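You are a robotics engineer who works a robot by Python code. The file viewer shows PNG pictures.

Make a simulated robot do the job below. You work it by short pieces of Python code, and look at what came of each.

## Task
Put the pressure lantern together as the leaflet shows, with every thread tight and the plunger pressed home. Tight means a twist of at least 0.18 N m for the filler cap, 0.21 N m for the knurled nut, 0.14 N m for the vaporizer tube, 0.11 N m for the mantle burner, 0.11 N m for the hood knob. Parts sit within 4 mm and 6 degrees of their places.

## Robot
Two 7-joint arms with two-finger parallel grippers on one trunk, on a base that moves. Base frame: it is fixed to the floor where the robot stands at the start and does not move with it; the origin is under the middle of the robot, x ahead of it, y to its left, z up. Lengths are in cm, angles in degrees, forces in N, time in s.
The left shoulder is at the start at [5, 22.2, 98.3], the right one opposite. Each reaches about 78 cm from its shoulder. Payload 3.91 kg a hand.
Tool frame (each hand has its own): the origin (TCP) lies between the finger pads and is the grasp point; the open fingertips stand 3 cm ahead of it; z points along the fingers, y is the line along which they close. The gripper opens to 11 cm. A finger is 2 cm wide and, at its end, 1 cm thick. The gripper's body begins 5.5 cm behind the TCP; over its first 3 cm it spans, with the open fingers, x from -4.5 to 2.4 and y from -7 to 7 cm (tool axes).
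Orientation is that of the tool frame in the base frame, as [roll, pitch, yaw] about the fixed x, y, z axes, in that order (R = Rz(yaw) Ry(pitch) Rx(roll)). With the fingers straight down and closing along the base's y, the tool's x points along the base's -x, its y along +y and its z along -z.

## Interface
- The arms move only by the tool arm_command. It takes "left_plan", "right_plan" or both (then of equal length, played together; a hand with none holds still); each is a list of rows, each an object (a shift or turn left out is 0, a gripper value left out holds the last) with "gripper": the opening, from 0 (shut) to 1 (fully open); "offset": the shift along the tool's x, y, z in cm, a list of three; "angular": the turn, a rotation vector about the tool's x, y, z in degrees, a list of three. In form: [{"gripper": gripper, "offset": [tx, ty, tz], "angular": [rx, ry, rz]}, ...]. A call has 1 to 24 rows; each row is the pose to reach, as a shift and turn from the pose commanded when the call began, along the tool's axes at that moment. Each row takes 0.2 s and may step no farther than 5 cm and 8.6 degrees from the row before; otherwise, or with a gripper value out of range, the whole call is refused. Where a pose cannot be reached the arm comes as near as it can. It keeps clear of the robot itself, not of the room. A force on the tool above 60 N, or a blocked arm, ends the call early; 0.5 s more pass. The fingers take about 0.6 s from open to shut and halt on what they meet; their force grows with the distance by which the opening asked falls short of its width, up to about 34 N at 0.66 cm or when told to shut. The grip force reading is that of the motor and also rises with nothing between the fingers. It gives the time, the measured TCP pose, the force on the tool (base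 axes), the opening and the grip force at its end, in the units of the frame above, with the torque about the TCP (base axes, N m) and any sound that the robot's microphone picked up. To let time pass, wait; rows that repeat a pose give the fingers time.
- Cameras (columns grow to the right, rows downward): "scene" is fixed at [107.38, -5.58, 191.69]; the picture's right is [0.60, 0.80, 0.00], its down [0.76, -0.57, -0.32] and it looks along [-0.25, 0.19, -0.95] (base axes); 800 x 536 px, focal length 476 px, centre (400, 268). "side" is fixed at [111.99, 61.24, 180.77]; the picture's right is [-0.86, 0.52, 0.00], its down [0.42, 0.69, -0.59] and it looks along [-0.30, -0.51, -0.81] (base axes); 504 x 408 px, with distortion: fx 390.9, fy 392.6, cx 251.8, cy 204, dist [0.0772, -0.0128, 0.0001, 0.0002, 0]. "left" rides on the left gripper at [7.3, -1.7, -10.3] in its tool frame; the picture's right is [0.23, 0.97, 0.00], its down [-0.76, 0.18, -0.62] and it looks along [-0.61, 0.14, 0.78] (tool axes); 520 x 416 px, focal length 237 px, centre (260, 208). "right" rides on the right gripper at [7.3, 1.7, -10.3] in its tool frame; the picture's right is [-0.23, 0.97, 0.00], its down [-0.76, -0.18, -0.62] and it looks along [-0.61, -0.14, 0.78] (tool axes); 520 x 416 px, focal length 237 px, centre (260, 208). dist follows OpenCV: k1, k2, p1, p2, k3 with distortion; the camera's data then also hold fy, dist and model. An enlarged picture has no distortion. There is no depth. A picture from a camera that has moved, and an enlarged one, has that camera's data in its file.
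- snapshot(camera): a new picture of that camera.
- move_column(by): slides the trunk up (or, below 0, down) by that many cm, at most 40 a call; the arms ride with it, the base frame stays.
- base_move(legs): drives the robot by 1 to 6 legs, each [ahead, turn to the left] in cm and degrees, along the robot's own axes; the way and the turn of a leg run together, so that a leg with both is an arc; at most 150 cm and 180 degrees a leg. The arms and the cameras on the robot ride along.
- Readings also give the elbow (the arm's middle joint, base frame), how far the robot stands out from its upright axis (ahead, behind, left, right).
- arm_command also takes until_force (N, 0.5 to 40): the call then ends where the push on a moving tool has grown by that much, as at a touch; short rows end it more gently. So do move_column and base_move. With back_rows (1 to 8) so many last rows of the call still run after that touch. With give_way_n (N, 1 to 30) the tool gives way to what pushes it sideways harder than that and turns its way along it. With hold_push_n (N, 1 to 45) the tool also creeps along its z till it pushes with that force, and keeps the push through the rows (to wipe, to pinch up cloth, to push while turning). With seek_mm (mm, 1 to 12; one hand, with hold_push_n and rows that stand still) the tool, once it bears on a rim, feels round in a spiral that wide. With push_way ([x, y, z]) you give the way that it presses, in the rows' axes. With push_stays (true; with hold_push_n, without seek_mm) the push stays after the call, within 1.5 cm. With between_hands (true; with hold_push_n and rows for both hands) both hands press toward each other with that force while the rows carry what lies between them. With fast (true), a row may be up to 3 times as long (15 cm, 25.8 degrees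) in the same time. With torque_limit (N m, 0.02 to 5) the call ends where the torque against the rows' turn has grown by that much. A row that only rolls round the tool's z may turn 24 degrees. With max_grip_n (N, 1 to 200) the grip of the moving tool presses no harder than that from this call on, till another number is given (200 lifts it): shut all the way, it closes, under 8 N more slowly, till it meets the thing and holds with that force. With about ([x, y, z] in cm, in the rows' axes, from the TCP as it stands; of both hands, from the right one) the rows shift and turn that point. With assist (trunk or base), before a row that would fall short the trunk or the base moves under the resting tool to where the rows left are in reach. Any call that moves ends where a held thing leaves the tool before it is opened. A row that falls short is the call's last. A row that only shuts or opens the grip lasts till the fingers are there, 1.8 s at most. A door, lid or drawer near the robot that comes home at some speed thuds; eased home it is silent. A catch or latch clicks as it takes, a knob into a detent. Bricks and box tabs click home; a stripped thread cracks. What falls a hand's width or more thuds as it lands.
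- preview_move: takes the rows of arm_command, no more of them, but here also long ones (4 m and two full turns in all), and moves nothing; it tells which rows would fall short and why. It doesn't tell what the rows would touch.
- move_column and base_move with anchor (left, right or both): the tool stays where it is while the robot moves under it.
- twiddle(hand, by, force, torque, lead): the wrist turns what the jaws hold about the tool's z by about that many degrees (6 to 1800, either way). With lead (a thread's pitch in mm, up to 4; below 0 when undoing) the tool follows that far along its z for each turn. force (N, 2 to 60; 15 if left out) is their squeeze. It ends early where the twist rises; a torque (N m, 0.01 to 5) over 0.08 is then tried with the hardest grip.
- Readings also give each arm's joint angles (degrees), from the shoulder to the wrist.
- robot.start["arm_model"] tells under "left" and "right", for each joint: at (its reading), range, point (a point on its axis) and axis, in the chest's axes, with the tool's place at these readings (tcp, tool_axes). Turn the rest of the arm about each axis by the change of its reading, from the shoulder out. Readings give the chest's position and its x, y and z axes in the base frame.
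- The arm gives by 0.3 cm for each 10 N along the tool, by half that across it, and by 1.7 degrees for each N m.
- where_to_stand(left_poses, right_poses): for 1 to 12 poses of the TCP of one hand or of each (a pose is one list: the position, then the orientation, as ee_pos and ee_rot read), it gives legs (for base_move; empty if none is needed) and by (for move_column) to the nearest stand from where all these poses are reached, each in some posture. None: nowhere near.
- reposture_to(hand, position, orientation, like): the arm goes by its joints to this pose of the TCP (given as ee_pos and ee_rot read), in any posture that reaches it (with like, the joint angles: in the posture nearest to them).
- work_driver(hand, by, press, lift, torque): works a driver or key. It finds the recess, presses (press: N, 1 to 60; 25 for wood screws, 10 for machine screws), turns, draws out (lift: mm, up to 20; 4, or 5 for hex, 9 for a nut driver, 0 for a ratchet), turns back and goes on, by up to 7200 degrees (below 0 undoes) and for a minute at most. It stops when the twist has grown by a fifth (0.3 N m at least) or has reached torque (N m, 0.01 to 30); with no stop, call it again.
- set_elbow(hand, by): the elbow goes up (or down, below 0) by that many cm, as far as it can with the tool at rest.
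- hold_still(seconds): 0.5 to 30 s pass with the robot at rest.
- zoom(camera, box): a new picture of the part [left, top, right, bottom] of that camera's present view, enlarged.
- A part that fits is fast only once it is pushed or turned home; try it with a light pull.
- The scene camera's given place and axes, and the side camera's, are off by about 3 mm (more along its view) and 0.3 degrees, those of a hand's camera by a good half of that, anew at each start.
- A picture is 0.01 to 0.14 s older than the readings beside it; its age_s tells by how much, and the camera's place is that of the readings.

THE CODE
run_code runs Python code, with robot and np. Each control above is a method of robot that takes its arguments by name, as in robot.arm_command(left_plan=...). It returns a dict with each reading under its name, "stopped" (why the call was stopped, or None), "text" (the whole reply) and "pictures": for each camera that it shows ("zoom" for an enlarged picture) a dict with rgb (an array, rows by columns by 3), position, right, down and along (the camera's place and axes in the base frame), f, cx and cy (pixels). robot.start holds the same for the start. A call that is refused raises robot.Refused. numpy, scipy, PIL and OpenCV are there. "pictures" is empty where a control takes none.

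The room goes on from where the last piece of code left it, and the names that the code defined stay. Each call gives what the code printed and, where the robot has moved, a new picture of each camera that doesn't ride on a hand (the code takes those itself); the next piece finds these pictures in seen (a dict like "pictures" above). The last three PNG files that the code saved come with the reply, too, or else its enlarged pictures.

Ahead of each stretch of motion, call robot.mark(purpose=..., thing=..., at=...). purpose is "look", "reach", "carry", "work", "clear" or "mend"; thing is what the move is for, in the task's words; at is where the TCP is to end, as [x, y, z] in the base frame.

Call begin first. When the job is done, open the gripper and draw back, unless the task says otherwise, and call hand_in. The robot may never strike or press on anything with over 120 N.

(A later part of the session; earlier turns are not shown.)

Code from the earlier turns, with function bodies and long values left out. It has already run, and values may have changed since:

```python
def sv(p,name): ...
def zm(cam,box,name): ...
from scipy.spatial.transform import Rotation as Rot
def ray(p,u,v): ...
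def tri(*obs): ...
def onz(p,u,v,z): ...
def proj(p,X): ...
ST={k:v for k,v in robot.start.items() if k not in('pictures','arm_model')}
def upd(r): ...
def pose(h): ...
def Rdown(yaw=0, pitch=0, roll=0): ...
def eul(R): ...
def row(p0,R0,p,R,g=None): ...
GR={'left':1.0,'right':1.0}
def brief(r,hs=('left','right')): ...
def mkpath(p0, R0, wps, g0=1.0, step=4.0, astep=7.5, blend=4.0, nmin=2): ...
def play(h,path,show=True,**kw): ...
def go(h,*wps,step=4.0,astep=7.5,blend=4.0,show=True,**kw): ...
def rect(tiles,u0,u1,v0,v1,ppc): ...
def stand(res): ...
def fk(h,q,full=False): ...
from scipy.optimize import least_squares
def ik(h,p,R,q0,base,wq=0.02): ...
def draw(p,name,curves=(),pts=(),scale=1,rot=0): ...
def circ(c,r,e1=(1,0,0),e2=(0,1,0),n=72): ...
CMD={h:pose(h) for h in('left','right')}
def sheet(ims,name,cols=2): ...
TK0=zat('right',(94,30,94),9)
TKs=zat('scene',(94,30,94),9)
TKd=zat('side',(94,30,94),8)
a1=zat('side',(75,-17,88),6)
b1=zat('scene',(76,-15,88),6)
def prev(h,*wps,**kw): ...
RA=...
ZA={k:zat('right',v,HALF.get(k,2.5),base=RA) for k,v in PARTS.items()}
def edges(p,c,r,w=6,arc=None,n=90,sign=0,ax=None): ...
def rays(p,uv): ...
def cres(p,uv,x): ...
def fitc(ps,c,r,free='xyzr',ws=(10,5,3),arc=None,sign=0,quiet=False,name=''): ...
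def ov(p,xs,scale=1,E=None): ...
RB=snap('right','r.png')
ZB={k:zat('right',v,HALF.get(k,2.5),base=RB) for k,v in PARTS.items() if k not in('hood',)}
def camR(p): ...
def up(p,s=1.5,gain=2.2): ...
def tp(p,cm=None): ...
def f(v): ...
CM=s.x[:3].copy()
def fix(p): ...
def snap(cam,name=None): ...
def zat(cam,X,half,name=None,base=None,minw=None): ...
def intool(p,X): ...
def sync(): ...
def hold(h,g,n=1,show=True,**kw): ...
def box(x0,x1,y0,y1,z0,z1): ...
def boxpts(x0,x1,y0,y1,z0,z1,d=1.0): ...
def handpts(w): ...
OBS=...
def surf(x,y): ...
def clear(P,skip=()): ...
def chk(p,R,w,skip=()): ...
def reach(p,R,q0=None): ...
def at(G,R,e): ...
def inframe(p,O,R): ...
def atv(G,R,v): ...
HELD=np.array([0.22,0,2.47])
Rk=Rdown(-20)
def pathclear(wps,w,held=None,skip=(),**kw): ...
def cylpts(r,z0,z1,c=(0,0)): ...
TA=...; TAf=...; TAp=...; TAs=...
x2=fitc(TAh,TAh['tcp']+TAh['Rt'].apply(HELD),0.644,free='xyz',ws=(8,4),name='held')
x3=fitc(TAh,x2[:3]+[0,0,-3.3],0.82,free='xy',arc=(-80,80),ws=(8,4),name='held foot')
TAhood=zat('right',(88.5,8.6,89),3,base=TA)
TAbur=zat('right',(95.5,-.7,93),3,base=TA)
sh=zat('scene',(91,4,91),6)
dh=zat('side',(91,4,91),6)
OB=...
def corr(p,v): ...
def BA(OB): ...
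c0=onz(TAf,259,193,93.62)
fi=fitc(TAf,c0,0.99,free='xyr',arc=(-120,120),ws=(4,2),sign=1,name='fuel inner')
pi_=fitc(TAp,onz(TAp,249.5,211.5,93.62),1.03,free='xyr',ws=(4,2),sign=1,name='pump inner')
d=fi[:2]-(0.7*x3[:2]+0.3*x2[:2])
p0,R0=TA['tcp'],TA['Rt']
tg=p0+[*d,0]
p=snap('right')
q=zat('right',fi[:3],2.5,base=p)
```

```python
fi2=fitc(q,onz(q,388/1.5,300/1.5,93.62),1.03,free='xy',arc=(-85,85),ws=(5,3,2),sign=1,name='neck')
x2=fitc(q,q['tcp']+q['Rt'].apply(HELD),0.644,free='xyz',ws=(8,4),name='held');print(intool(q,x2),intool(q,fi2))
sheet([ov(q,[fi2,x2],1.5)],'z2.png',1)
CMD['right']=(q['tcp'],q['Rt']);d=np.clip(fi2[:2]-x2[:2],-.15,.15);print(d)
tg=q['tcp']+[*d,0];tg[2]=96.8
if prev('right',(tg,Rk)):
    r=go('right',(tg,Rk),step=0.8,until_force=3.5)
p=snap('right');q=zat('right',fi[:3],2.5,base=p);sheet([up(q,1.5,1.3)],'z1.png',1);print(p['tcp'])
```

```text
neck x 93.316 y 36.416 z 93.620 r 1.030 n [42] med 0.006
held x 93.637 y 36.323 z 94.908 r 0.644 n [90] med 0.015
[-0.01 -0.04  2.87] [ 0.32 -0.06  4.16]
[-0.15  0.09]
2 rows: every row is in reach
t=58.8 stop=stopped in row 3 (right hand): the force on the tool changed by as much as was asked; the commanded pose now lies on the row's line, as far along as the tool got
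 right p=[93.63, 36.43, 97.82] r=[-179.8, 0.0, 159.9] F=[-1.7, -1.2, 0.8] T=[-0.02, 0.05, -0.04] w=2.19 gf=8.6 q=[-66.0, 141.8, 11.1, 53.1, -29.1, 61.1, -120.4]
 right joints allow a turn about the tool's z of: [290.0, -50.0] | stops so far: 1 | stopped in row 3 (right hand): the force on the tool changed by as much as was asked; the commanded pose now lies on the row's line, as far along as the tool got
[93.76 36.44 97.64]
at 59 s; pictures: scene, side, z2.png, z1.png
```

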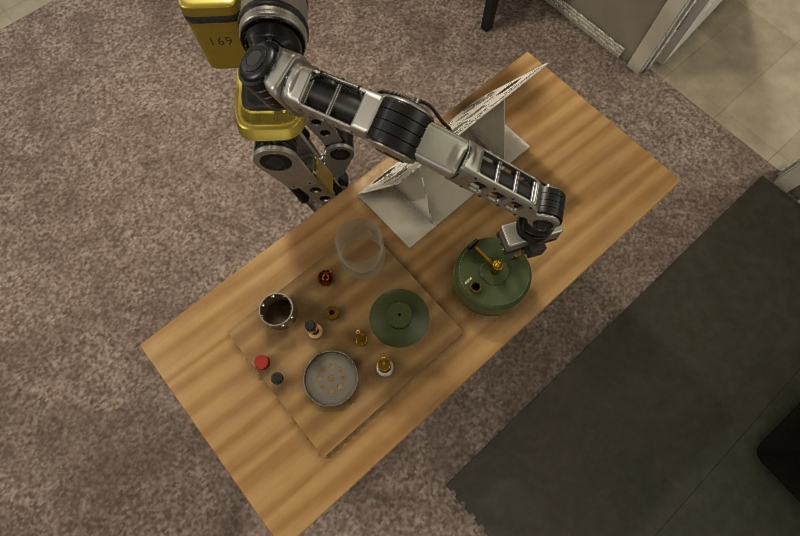

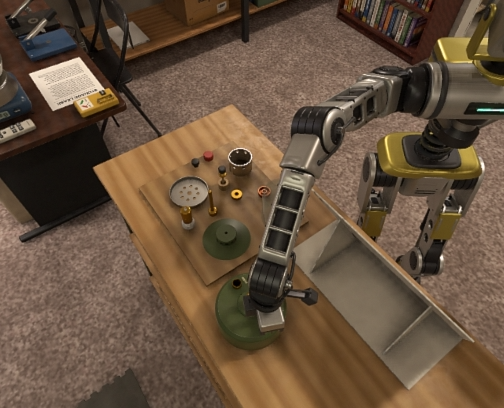

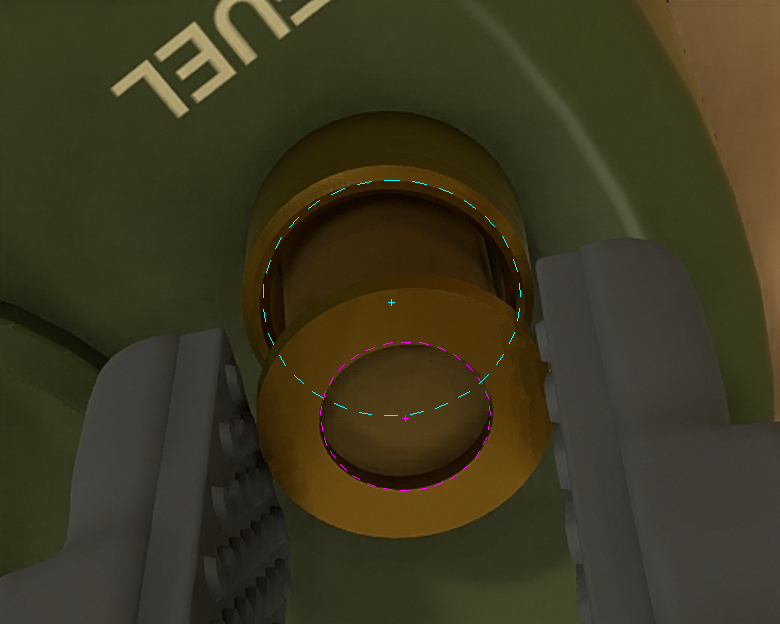

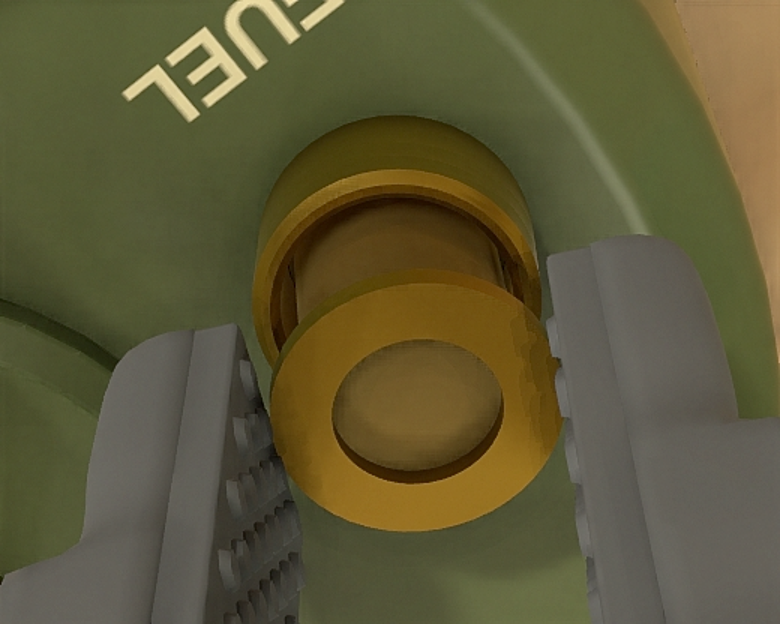

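```python
def fit3(p,c,r,n0=(0,0,1),ws=(8,4,3),arc=None,sign=0,rs=None):
    # circle(s) of known radius with free centre and tilt
    c=np.array(c,float);R=Rot.align_vectors([n0],[[0,0,1]])[0];rs=rs or [(r,arc)]
    for w in ws:
        pp=inframe(p,c,R);E=[edges(pp,np.zeros(3),r_,w,a_,sign=sign) for r_,a_ in rs]
        def f(v):
            p2=inframe(p,c+v[:3],Rot.from_rotvec([v[3],v[4],0])*R);return np.concatenate([cres(p2,e,[0,0,0,r_[0]]) for e,r_ in zip(E,rs)])
        s=least_squares(f,np.zeros(5),loss='cauchy',f_scale=0.01);c=c+s.x[:3];R=Rot.from_rotvec([s.x[3],s.x[4],0])*R
    n=R.apply([0,0,1]);print('centre',c,'normal',n.round(3).tolist(),'tilt %.1f'%np.degrees(np.arccos(n[2])),'med %.4f'%np.median(abs(s.fun)),[len(e) for e in E])
    return c,R
c3,R3=fit3(q,q['tcp']+q['Rt'].apply(HELD),0.644,rs=[(0.644,None),(1.105,[(-60,60),(120,240)])],ws=(10,6,4,3));print(intool(q,c3))
fi2=fitc(q,onz(q,398/1.5,305/1.5,93.5),1.03,free='xyz',arc=(-85,85),ws=(5,3,2),sign=1,name='neck');print(intool(q,fi2))
sheet([ov(inframe(q,c3,R3),[[0,0,0,.644],[0,0,0,1.105],[0,0,-1.5,.82]],1.5),ov(q,[fi2],1.5)],'z1.png')
```

```text
centre [93.57 36.5  95.16] normal [0.104, 0.018, 0.994] tilt 6.1 med 0.0010 [90, 59]
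[ 0.21 -0.    2.48]
neck x 93.382 y 36.481 z 93.736 r 1.030 n [40] med 0.006
[ 0.38 -0.08  3.9 ]
at 59 s; pictures: z1.png
```

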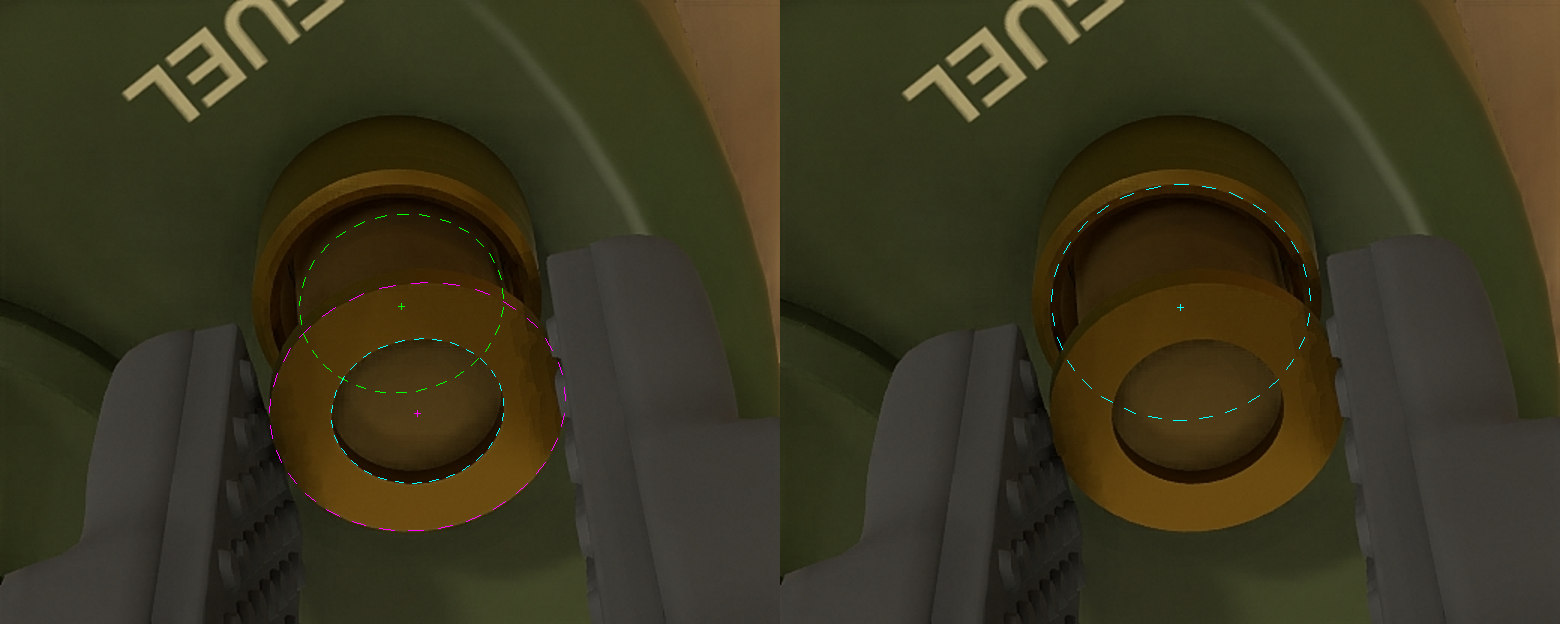

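```python
CMD['right']=(q['tcp'],q['Rt'])
t1=q['tcp']+[-0.26,-0.04,0];t2=t1+[0,0,-0.8]
r=go('right',(t1,Rk),(t2,Rk),step=0.6,blend=0.1,until_force=4)
robot.mark(purpose='clear',thing='strainer')
hold('right',0.29)
p=sync();q=zat('right',fi[:3],2.5,base=p);sheet([up(q,1.5,1.3)],'z1.png',1);print(p['tcp'])
c3,R3=fit3(q,(93.4,36.42,93.75),0.644,rs=[(0.644,None)],ws=(14,8,4,3));print(intool(q,c3))
```

```text
t=60.1 stop=None
 right p=[93.43, 36.37, 96.75] r=[179.8, 0.3, 160.4] F=[-1.0, 0.5, 0.2] T=[0.0, -0.02, 0.0] w=2.18 gf=9.4 q=[-66.1, 141.5, 11.0, 55.0, -29.6, 58.7, -120.2]
 right joints allow a turn about the tool's z of: [290.0, -50.0] | stops so far: 1
t=60.4 stop=None
 right p=[93.43, 36.37, 96.75] r=[179.8, 0.2, 160.4] F=[0.4, -0.6, -0.3] T=[0.0, -0.02, 0.0] w=3.2 gf=0.0 q=[-66.1, 141.5, 11.1, 55.0, -29.6, 58.7, -120.2]
 right joints allow a turn about the tool's z of: [290.0, -50.0] | stops so far: 1
[93.48 36.35 96.79]
centre [93.31 36.45 94.13] normal [0.002, 0.005, 1.0] tilt 0.3 med 0.0010 [90]
[0.2  0.02 2.66]
at 60 s; pictures: scene, side, z1.png
```

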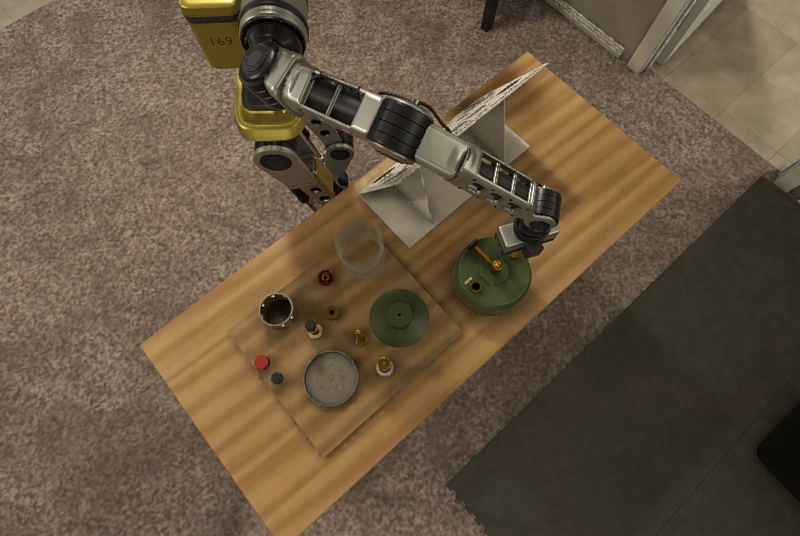

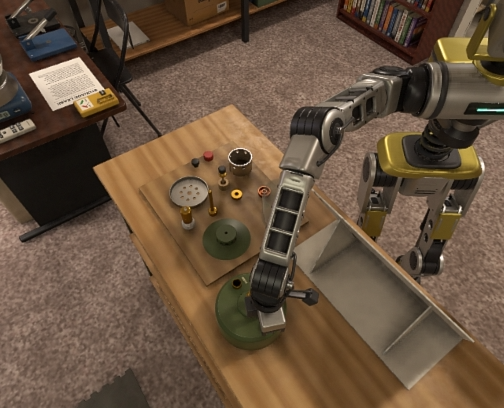

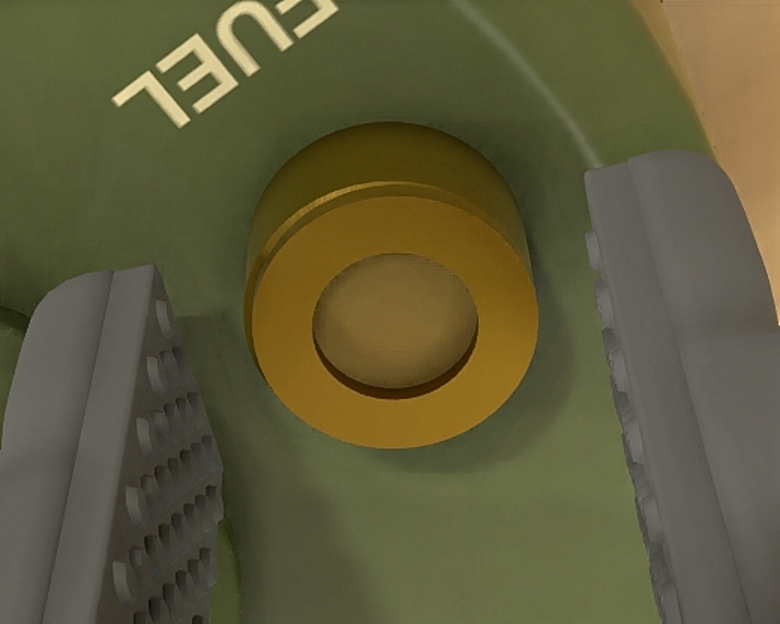

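```python
CM[1]+=0.04
for p_ in [RA,RB,TK0,*ZA.values(),*ZB.values(),TA,TAf,TAs,TAp,TAhood,TAbur,q]: fix(p_)
TB=q
sync();p0,R0=CMD['right']
Rc_=Rdown(-40)
wps=[(p0+[0,0,6],Rk,0.4),((91,28,106),Rdown(-22),0.42),((86,8,104),Rdown(-30)),((80,-14,100),Rc_),((78.5,-21.3,93.5),Rc_)]
print(pathclear(wps,4.6))
if prev('right',*wps):
    robot.mark(purpose='reach',thing='filler cap',at=[78.5,-21.3,89.2])
    go('right',*wps);print(ST['right_elbow'])
    p=sync();VC1=p;Cq=zat('right',(78.5,-21.3,87),2.5,base=p);Ck=zat('right',(83.6,-20.5,87.5),2.5,base=p);Cp=zat('right',(90.4,-11.3,86.5),6,base=p)
    sheet([p,Cq,Ck,Cp],'z1.png')
```

```text
(1.0, 'stem', array([93.5, 36.4, 98.8]))
19 rows: every row is in reach
t=64.7 stop=None
 right p=[78.13, -21.02, 93.43] r=[-180.0, -0.1, 139.8] F=[0.8, 0.6, 0.3] T=[-0.01, 0.01, -0.03] w=4.64 gf=0.1 q=[49.2, 128.1, -115.1, 79.7, -41.0, 45.5, -159.5]
 right joints allow a turn about the tool's z of: [360.0, -20.0] | stops so far: 1
[58.22, -12.57, 131.73]
at 65 s; pictures: scene, side, z1.png
```

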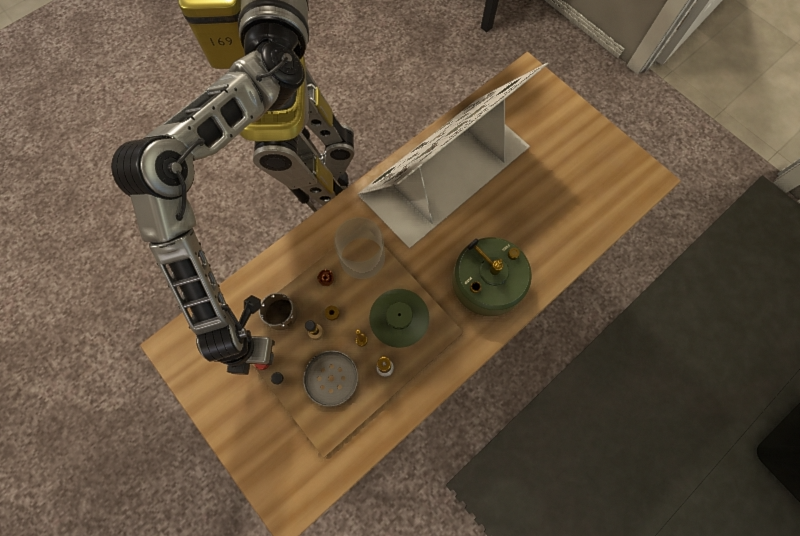

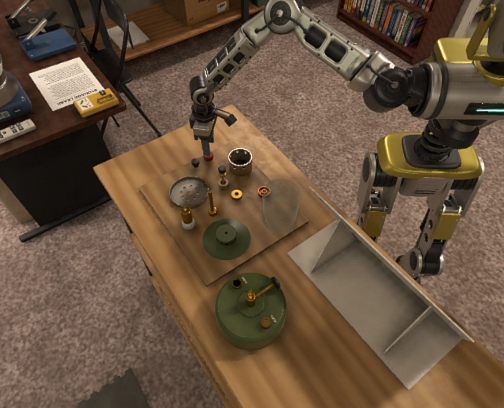

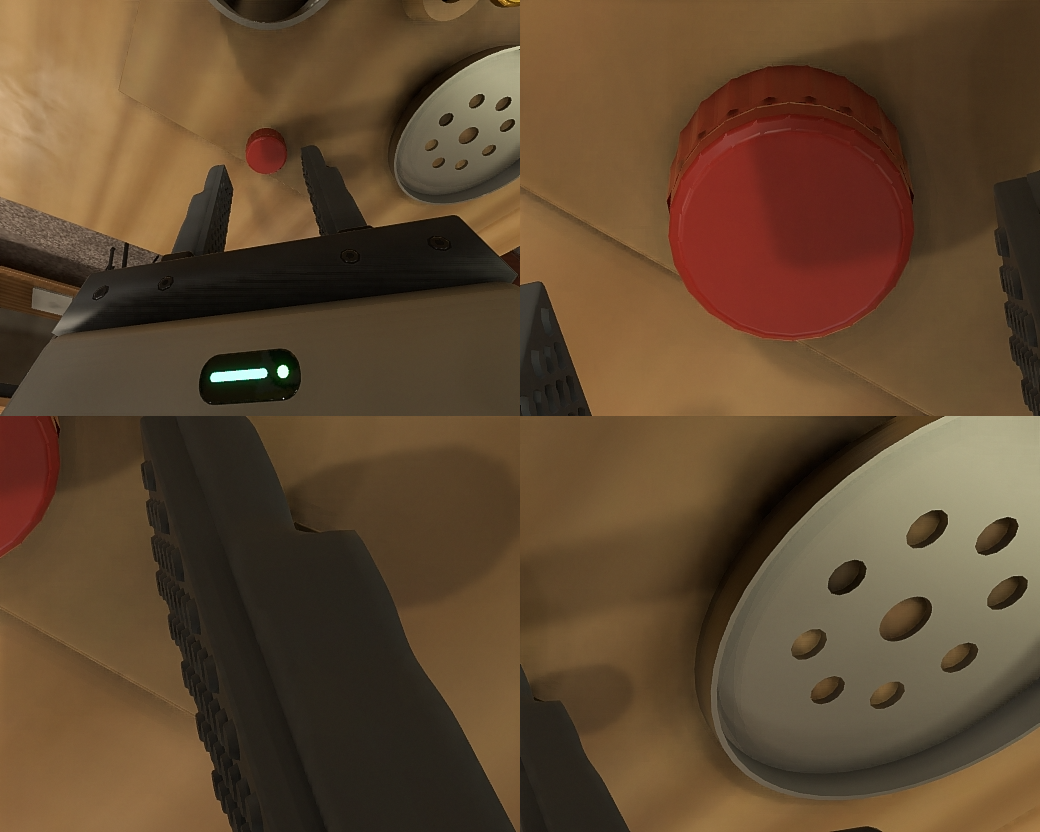

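```python
OB+=[('cap','C1',Cq,271,232),('cap','side',a1,151,183.5),('cap','scene',b1,292,440),('plate','C1',Cp,385,202)]
PT,VC=BA(OB)
zt=PT['cap'][2]-VC['C1'][2]
ct=fitc(Cq,onz(Cq,271,232,zt),1.33,free='xyr',ws=(4,3,2),name='cap top flat')
co_=fitc(Cq,ct[:3]-[0,0,.13],1.48,free='xyr',arc=(95,265),ws=(6,4,2),name='cap top outer')
cb=fitc(Cq,(ct[0],ct[1],85.9),1.5,free='zr',arc=(-70,70),ws=(8,4,2),name='cap foot')
sheet([ov(Cq,[ct,co_,cb],2)],'z1.png',1)
```

```text
cap [ 78.71 -21.34  87.4 ] [0.06 0.08 0.16]
fuel [93.42 36.41 93.47] [0.08 0.07 0.14]
hood [88.54  8.62 89.03] [0.06 0.06 0.09]
nut [78.65 -2.96 87.08] [0.06 0.06 0.13]
plate [ 90.46 -11.27  86.12] [0.07 0.06 0.09]
pump [94.29 24.79 93.59] [0.07 0.07 0.1 ]
stem [93.87 30.61 99.65] [0.07 0.07 0.1 ]
str [ 72.05 -19.65  89.5 ] [0.06 0.08 0.15]
stud [95.75 -0.67 94.78] [0.07 0.06 0.08]
tube [87.72 -1.22 96.3 ] [0.07 0.06 0.09]
0 [-0.03 -0.01 -0.02 -0.03  0.15 -0.03]
A [0.01 0.07 0.09 0.15 0.01 0.03]
B [-0.07 -0.01  0.05 -0.    0.02  0.08]
C1 [ 0.02 -0.01 -0.03 -0.   -0.02 -0.1 ]
TA [ 0.05 -0.01 -0.11  0.07 -0.05  0.07]
scene [-0.16  0.18  0.02  0.1  -0.02  0.25]
side [ 0.05 -0.2   0.1   0.13 -0.05 -0.11]
[-0.1 -0.1  0.4  0.2  0.3  0.3 -0.5  0.5 -0.2 -0.4  0.1  0.1 -0.7  0.1  0.1 -0.1  0.4  0.7 -0.3 -0.7  0.3 -0.2  0.7 -0.4  0.   0.1 -0.   0.4 -0.3 -0.2  0.2
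 -0.2  0.1 -0.3 -0.2  0.5 -0.1  0.4 -1.2 -0.3  0.5  2.1  0.4  0.2 -0.  -0.7  0.8  0.3 -0.3 -2.6 -0.4  0.5  0.2  0.   0.6 -0.3 -0.3 -0.6  0.1 -1.7 -0.1  0.3
 -0.3  0.1  0.3  1.   1.1 -0.3  0.1 -0.2 -0.6 -0.3 -0.4  0.  -0.2  0.5]
cap top flat x 78.745 y -21.360 z 87.426 r 1.387 n [82] med 0.005
cap top outer x 78.828 y -21.364 z 87.296 r 1.476 n [41] med 0.005
cap foot x 78.745 y -21.360 z 85.776 r 1.581 n [35] med 0.002
at 65 s; pictures: z1.png
```

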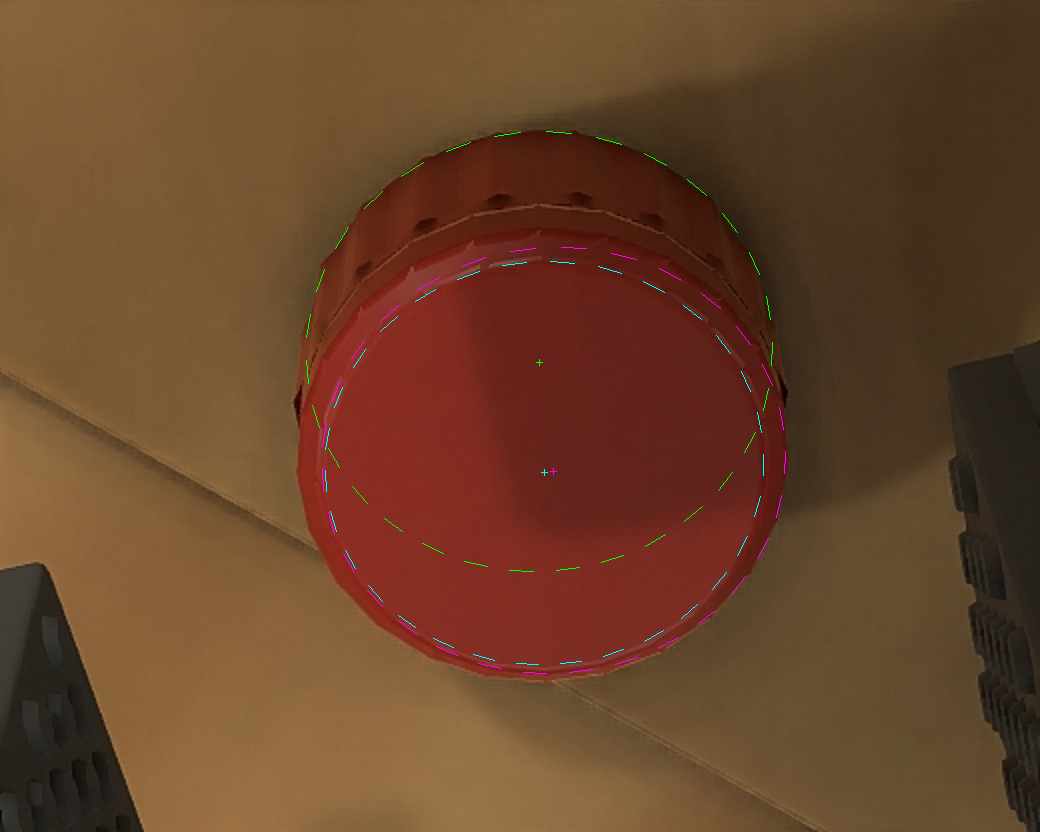

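```python
cc=np.array([78.73,-21.36])
r=go('right',((*cc,91.3),Rc_),((*cc,89.2),Rc_,0.4),step=2,blend=1,until_force=3)
p=sync();q=zat('right',(*cc,87),2.5,base=p)
ct2=fitc(q,(*cc,87.43),1.387,free='xy',ws=(10,5,3),name='cap top');t_=intool(q,ct2);print(t_)
cb2=fitc(q,(*ct2[:2],85.8),1.58,free='xy',arc=(-70,70),ws=(8,4,2),name='cap foot');print(intool(q,cb2))
sheet([ov(q,[ct2,cb2],1.5)],'z1.png',1)
```

```text
t=67.1 stop=None
 right p=[78.74, -21.54, 89.53] r=[-180.0, 0.1, 139.8] F=[0.3, 0.0, 1.0] T=[-0.01, 0.0, -0.02] w=4.64 gf=0.0 q=[55.3, 122.6, -122.6, 74.6, -39.9, 42.6, -161.0]
 right joints allow a turn about the tool's z of: [360.0, -20.0] | stops so far: 1
cap top x 78.840 y -21.509 z 87.430 r 1.387 n [85] med 0.015
[ 0.07 -0.04  2.15]
cap foot x 78.784 y -21.432 z 85.800 r 1.580 n [35] med 0.004
[ 0.16 -0.02  3.78]
at 67 s; pictures: scene, side, z1.png
```

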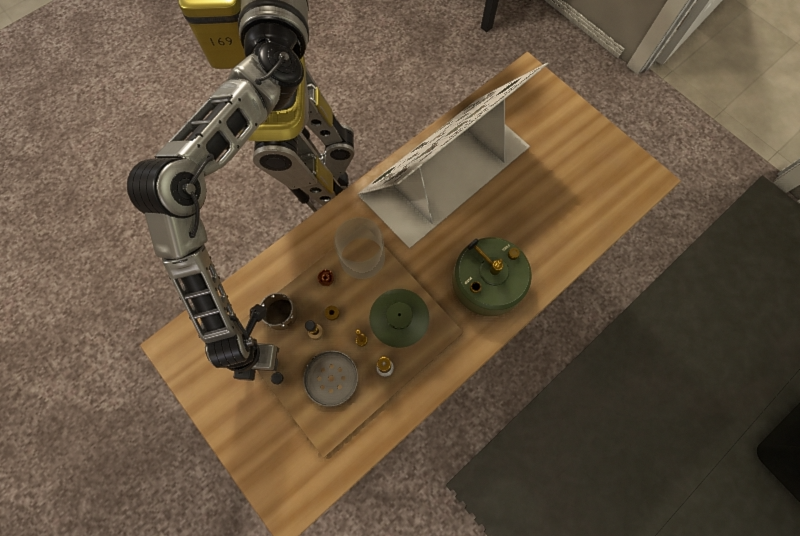

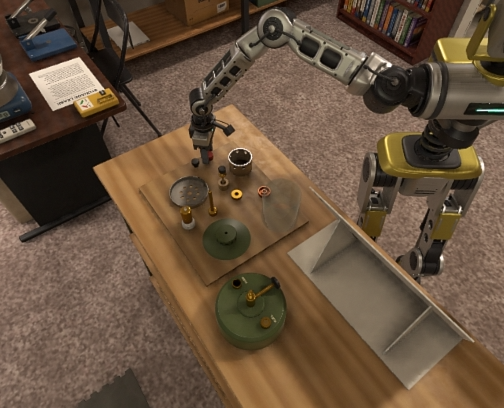

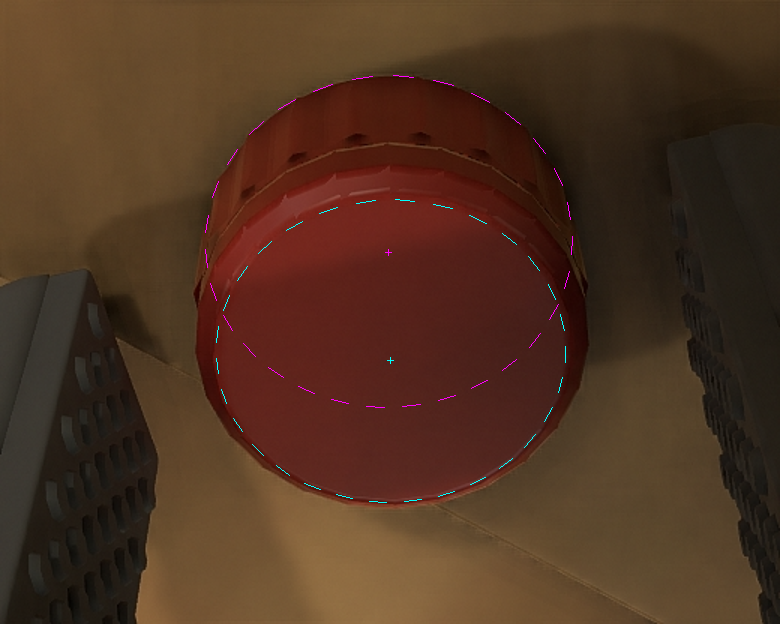

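```python
def fitm(p,c,model,free='xyz',ws=(8,4,3),name='',quiet=False):
    # model: list of (dz,r,arc,sign) circles on one vertical axis
    c=np.array(c[:3],float);idx=[i for i,k in enumerate('xyz') if k in free]
    for w in ws:
        E=[edges(p,c+[0,0,m[0]],m[1],w,m[2],sign=m[3] if len(m)>3 else 0) for m in model]
        def f(v):
            y=c.copy();y[idx]=v;return np.concatenate([cres(p,e,[y[0],y[1],y[2]+m[0],m[1]]) for e,m in zip(E,model)])
        s=least_squares(f,c[idx],loss='cauchy',f_scale=0.015);c[idx]=s.x
    if not quiet: print(name,'at %.3f %.3f %.3f'%tuple(c),'tool',intool(p,c) if 'Rt' in p else '','n',[len(e) for e in E],'med %.3f'%np.median(abs(s.fun)))
    return c
def mc(c,model): return [[c[0],c[1],c[2]+m[0],m[1]] for m in model]
t1=fitc(Cq,(*cc,87.27),1.56,free='zr',arc=(95,265),ws=(4,3,2),name='top outer');t2=fitc(Cq,(*cc,85.8),1.58,free='zr',arc=(-75,75),ws=(4,2),name='foot')
MCAP=[(t1[2]-87.43,t1[3],(95,265)),(t2[2]-87.43,t2[3],(-75,75))]
cA=fitm(Cq,(*cc,87.43),MCAP,name='1');cB=fitm(q,ct2[:3],MCAP,name='2')
sheet([ov(Cq,mc(cA,MCAP),1.5),ov(q,mc(cB,MCAP),1.5)],'z1.png')
print(ST['chest position'],ST['chest axes'])
```

```text
top outer x 78.730 y -21.360 z 87.344 r 1.555 n [42] med 0.004
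foot x 78.730 y -21.360 z 85.753 r 1.575 n [37] med 0.004
1 at 78.729 -21.363 87.424 tool [-0.62  0.03  6.08] n [42, 37] med 0.004
2 at 78.784 -21.437 87.450 tool [ 0.16 -0.02  2.13] n [42, 37] med 0.005
[24.26, 20.49, 121.15] [[0.5585, 0.8295, 0.0], [-0.8295, 0.5585, 0.0], [0.0, 0.0, 1.0]]
at 67 s; pictures: z1.png
```

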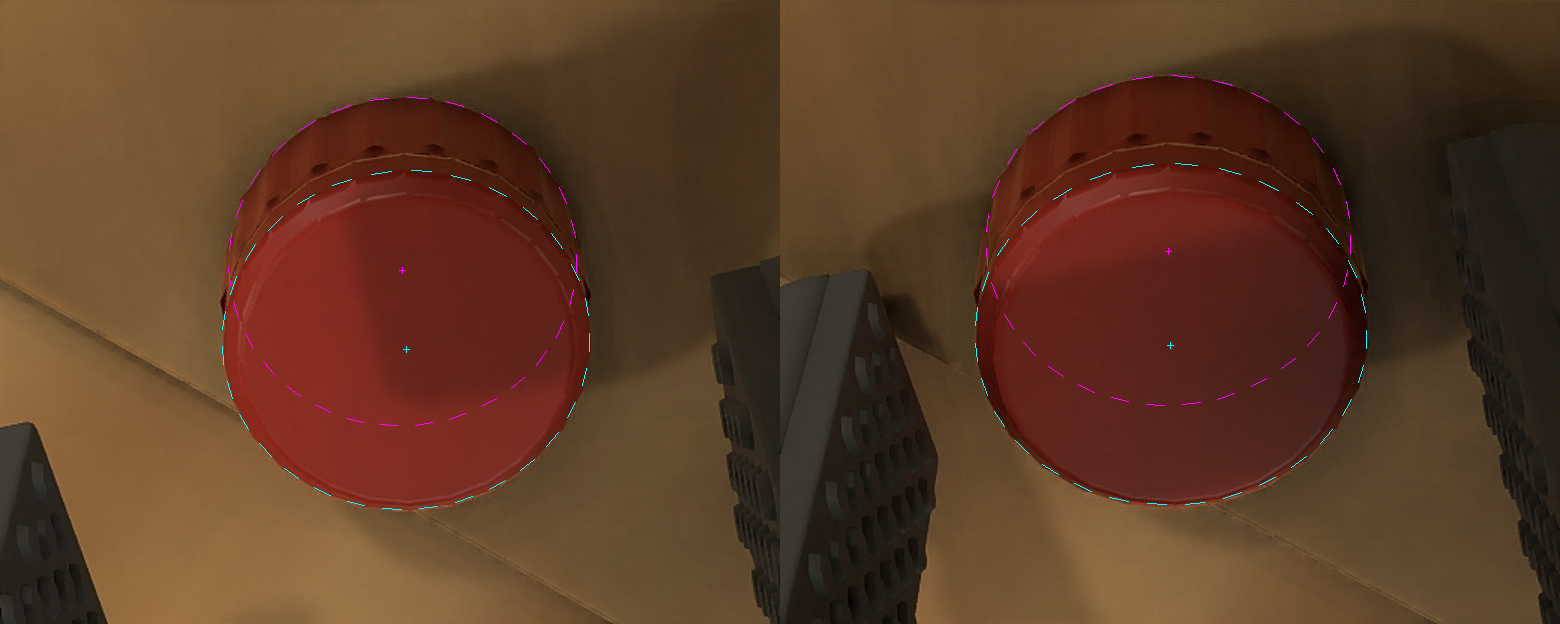

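```python
def rel(v,g=None,rot=(0,0,0),n=1,show=True,**kw):
    rows=[]
    for k in range(1,n+1):
        d={'offset':[float(a)*k/n for a in v],'angular':[float(a)*k/n for a in rot]}
        if g is not None: d['gripper']=g
        rows.append(d)
    r=upd(robot.arm_command(right_plan=rows,**kw))
    if g is not None: GR['right']=g
    if show: brief(r,('right',))
    return r
rel([0.16,-0.02,0.38],g=0.36)
hold('right',0.0,max_grip_n=28)
p=sync();q=zat('right',(*cc,87),2.5,base=p);cB=fitm(q,cB,MCAP,name='held',ws=(12,6,3));HELD=intool(q,cB)
sheet([ov(q,mc(cB,MCAP),1.5)],'z1.png',1)
Rk=Rdown(20)
wps=[((79,-20,94),Rc_),((84,-8,101.5),Rdown(-30)),((88,12,104.5),Rdown(-10)),((91.5,31,105.5),Rdown(12)),((93.4,36.4,104),Rk),((93.4,36.4,99.6),Rk)]
print(pathclear(wps,3.1,cylpts(1.6,1.8,3.45)));prev('right',*wps,((93.4,36.4,95.6),Rk))
```

```text
t=67.7 stop=None
 right p=[78.55, -21.41, 89.17] r=[-179.9, 0.0, 139.8] F=[-0.1, 0.7, -0.1] T=[0.0, 0.01, -0.01] w=3.97 gf=0.0 q=[55.7, 122.4, -123.4, 74.7, -39.9, 42.0, -161.0]
 right joints allow a turn about the tool's z of: [360.0, -20.0] | stops so far: 1
t=68.6 stop=None
 right p=[78.57, -21.51, 89.2] r=[-179.9, 0.1, 139.8] F=[-0.8, -0.9, 0.6] T=[0.0, -0.01, -0.01] w=2.95 gf=26.9 q=[55.8, 122.3, -123.4, 74.5, -39.9, 42.0, -161.1]
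 right joints allow a turn about the tool's z of: [360.0, -20.0] | stops so far: 1
held at 78.726 -21.231 87.609 tool [0.13 0.19 1.39] n [27, 21] med 0.016
(-0.3, 'cap', array([ 78.8, -20.9,  90.8]))
21 rows: every row is in reach
at 69 s; pictures: scene, side, z1.png
```

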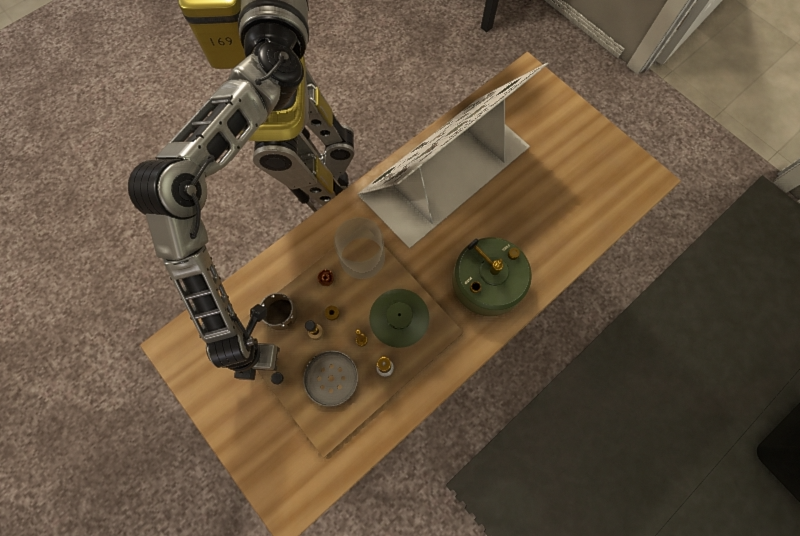

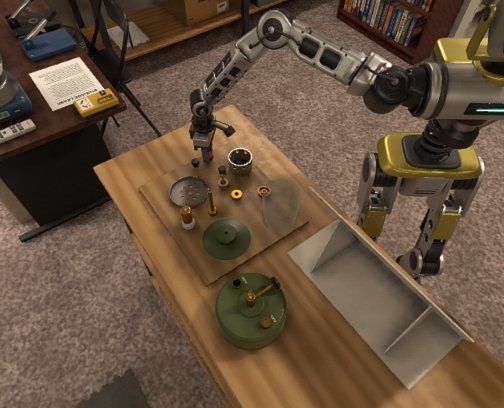

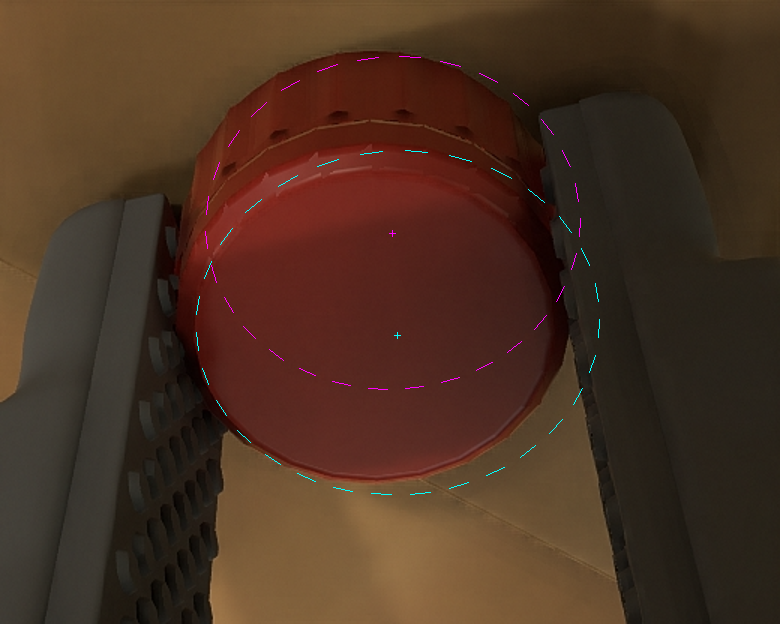

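```python
def tw(p,v): return p['tcp']+p['Rt'].apply(v)
MCAPh=[(MCAP[0][0],MCAP[0][1],(120,240)),(MCAP[1][0],MCAP[1][1],(-60,50))]
cB=fitm(q,tw(q,(0,0,1.75)),MCAPh,name='held',ws=(8,4,3));HELD=intool(q,cB)
sheet([ov(q,mc(cB,MCAP),1.5)],'z2.png',1)
del OBS['cap']
print(pathclear(wps,3.1,cylpts(1.6,1.8,3.45)))
robot.mark(purpose='carry',thing='filler cap onto the FUEL neck',at=[93.4,36.4,96.4])
go('right',*wps);print(ST['right_elbow'])
p=sync();TC=p;TCf=zat('right',(93.4,36.4,94.5),2.5,base=p);TCs=zat('right',(93.9,30.6,97),3.5,base=p);TCp=zat('right',(94.3,24.8,93.5),2.5,base=p)
sheet([p,TCf,TCs,TCp],'z1.png')
```

```text
held at 78.632 -21.417 87.283 tool [ 0.09 -0.01  1.72] n [30, 27] med 0.004
(1.2, 'knob', array([ 78.8, -20.9,  90.8]))
t=73.1 stop=None
 right p=[93.13, 36.62, 99.57] r=[-179.9, 0.0, -159.8] F=[-1.2, -0.8, 0.2] T=[0.01, 0.05, 0.02] w=2.95 gf=26.8 q=[-65.0, 134.8, 26.0, 56.3, -46.8, 66.3, -152.8]
 right joints allow a turn about the tool's z of: [330.0, -20.0] | stops so far: 1
[73.68, 17.71, 128.92]
at 73 s; pictures: scene, side, z2.png, z1.png
```

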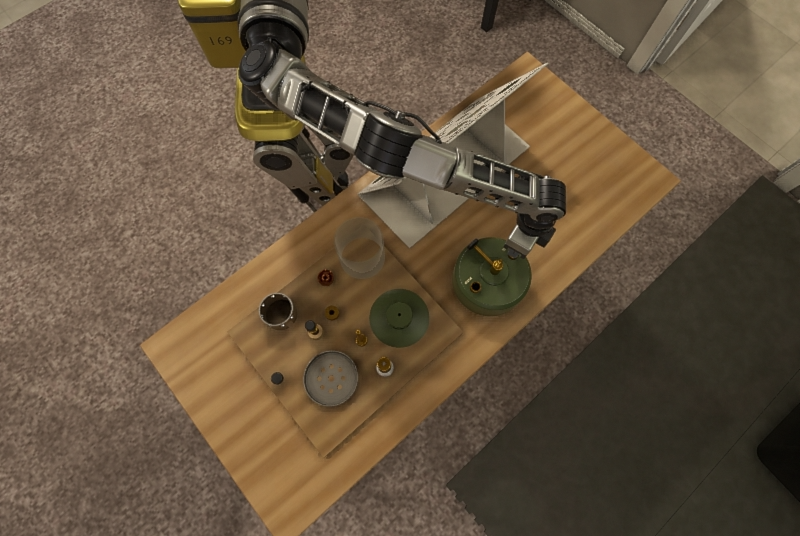

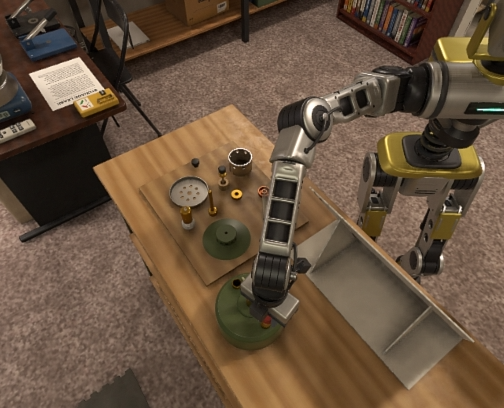

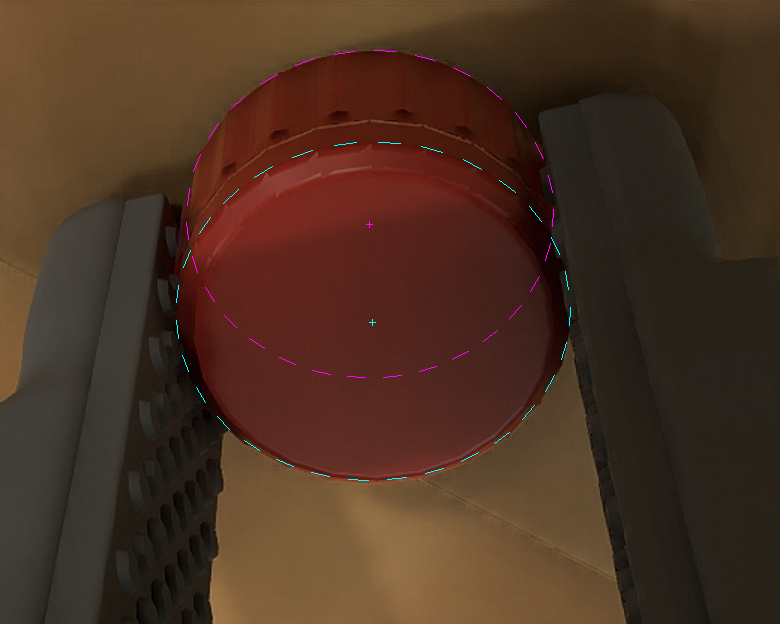

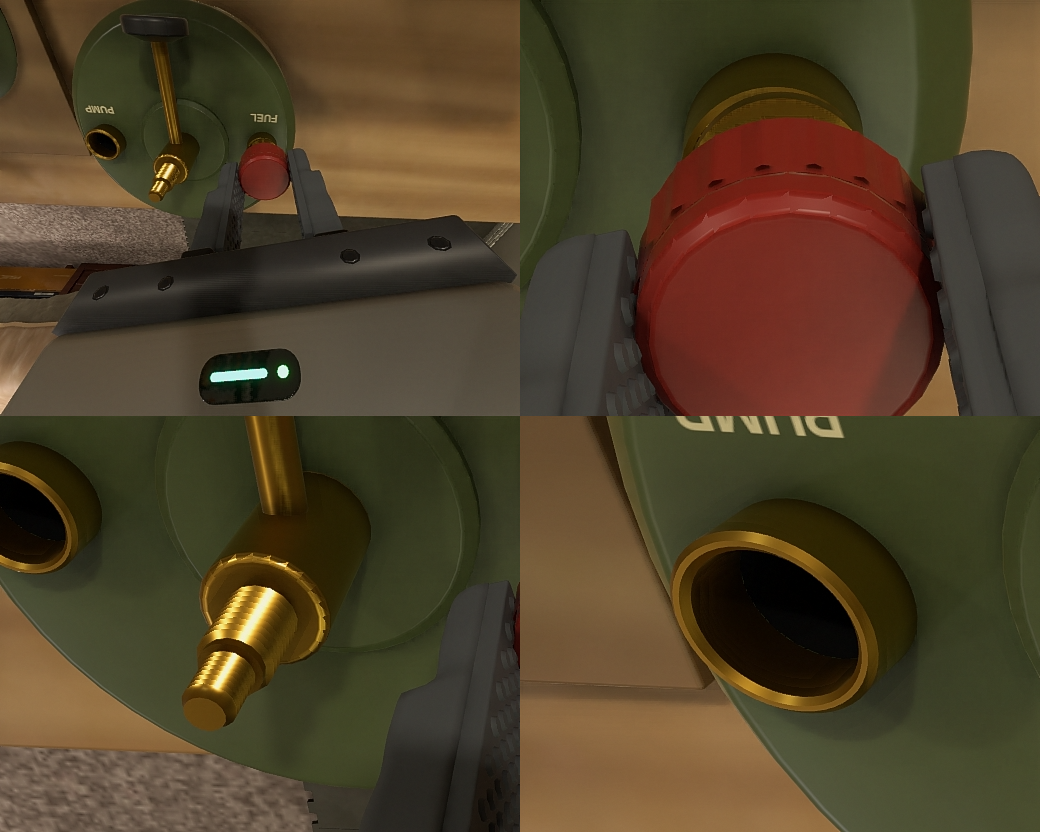

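```python
def cobs(p,u,v,z,r,sign=0,arc=None,ws=(4,2)):
    x=fitc(p,onz(p,u,v,z),r,free='xyr',ws=ws,sign=sign,arc=arc,quiet=True);return x,proj(p,x[:3])
xp,up_=cobs(TCp,252,209,93.55,1.03,1,ws=(6,4,2));xs,us=cobs(TCs,205,297,99.6,0.3)
xp0,up0=cobs(TAp,249.5,211.5,93.55,1.03,1);xs0,us0=cobs(TAp,422.5,285,99.6,0.3)
print(xp,xp0,xs,xs0)
OB=[o for o in OB if not(o[1]=='TA' and o[0] in('pump','stem','fuel'))]
OB+=[('pump','TC',TCp,*up_),('stem','TC',TCs,*us),('pump','TA',TAp,*up0),('stem','TA',TAp,*us0),('fuel','TA',TAf,*proj(TAf,fitc(TAf,onz(TAf,257,193,93.55),1.03,free='xy',arc=(-120,120),ws=(3,2),sign=1)[:3]))]
PT,VC=BA(OB)
cTA=corr(TAp,VC['TA']);cTC=corr(TCp,VC['TC'])
for c_ in(cTA,cTC): fitc(c_,PT['pump'],1.03,free='xyr',sign=1,ws=(3,2),name='pump r')
sheet([ov(TCp,[xp],1.5),ov(TCs,[xs],1.5)],'z1.png')
```

```text
[94.35 24.71 93.55  1.03] [94.3  24.62 93.55  1.04] [93.91 30.57 99.6   0.3 ] [93.88 30.48 99.6   0.3 ]
 x 93.422 y 36.335 z 93.550 r 1.030 n [59] med 0.003
cap [ 78.71 -21.34  87.43] [0.06 0.08 0.16]
fuel [93.46 36.37 93.49] [0.07 0.05 0.12]
hood [88.54  8.6  89.04] [0.05 0.05 0.07]
nut [78.65 -2.98 87.09] [0.06 0.05 0.12]
plate [ 90.46 -11.28  86.14] [0.07 0.06 0.08]
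pump [94.31 24.76 93.58] [0.06 0.06 0.09]
stem [93.88 30.59 99.61] [0.06 0.05 0.08]
str [ 72.06 -19.65  89.54] [0.06 0.08 0.14]
stud [95.76 -0.69 94.79] [0.06 0.06 0.07]
tube [87.73 -1.24 96.31] [0.06 0.05 0.08]
0 [-0.02 -0.01 -0.02 -0.03  0.12 -0.06]
A [0.01 0.06 0.1  0.13 0.   0.02]
B [-0.06 -0.02  0.05 -0.01  0.01  0.06]
C1 [ 0.03 -0.02 -0.02 -0.01 -0.03 -0.12]
TA [ 0.03  0.   -0.08  0.06 -0.04  0.11]
TC [-0.   -0.   -0.01  0.07  0.02 -0.01]
scene [-0.15  0.17 -0.01  0.09 -0.01  0.21]
side [ 0.08 -0.19  0.06  0.1  -0.06 -0.15]
[ 0.1  0.1  0.2  0.1  0.6  0.2 -0.6  0.3 -0.3 -0.5  0.1  0.2 -0.7  0.1  0.2 -0.1  0.3  0.5 -0.2 -0.7  0.3 -0.1  0.7 -0.3  0.   0.1 -0.   0.4 -0.3 -0.2  0.2
 -0.2  0.1 -0.4 -0.3  0.5 -0.8 -0.3  0.1  1.7 -0.3  0.5  0.8  0.3 -0.2 -2.6 -0.3  0.3  0.4 -0.3 -0.1 -0.4  0.6 -2.3 -0.1  0.3 -0.3  0.1  0.2  0.9  1.1 -0.3
  0.1 -0.2 -0.6 -0.3 -0.4  0.  -0.2  0.6  0.2 -0.2 -0.3  0.2 -0.2 -0.1  0.3 -0.  -0.1  0.1]
pump r x 94.318 y 24.764 z 93.583 r 1.029 n [81] med 0.002
pump r x 94.317 y 24.760 z 93.583 r 1.031 n [78] med 0.001
at 73 s; pictures: z1.png
```

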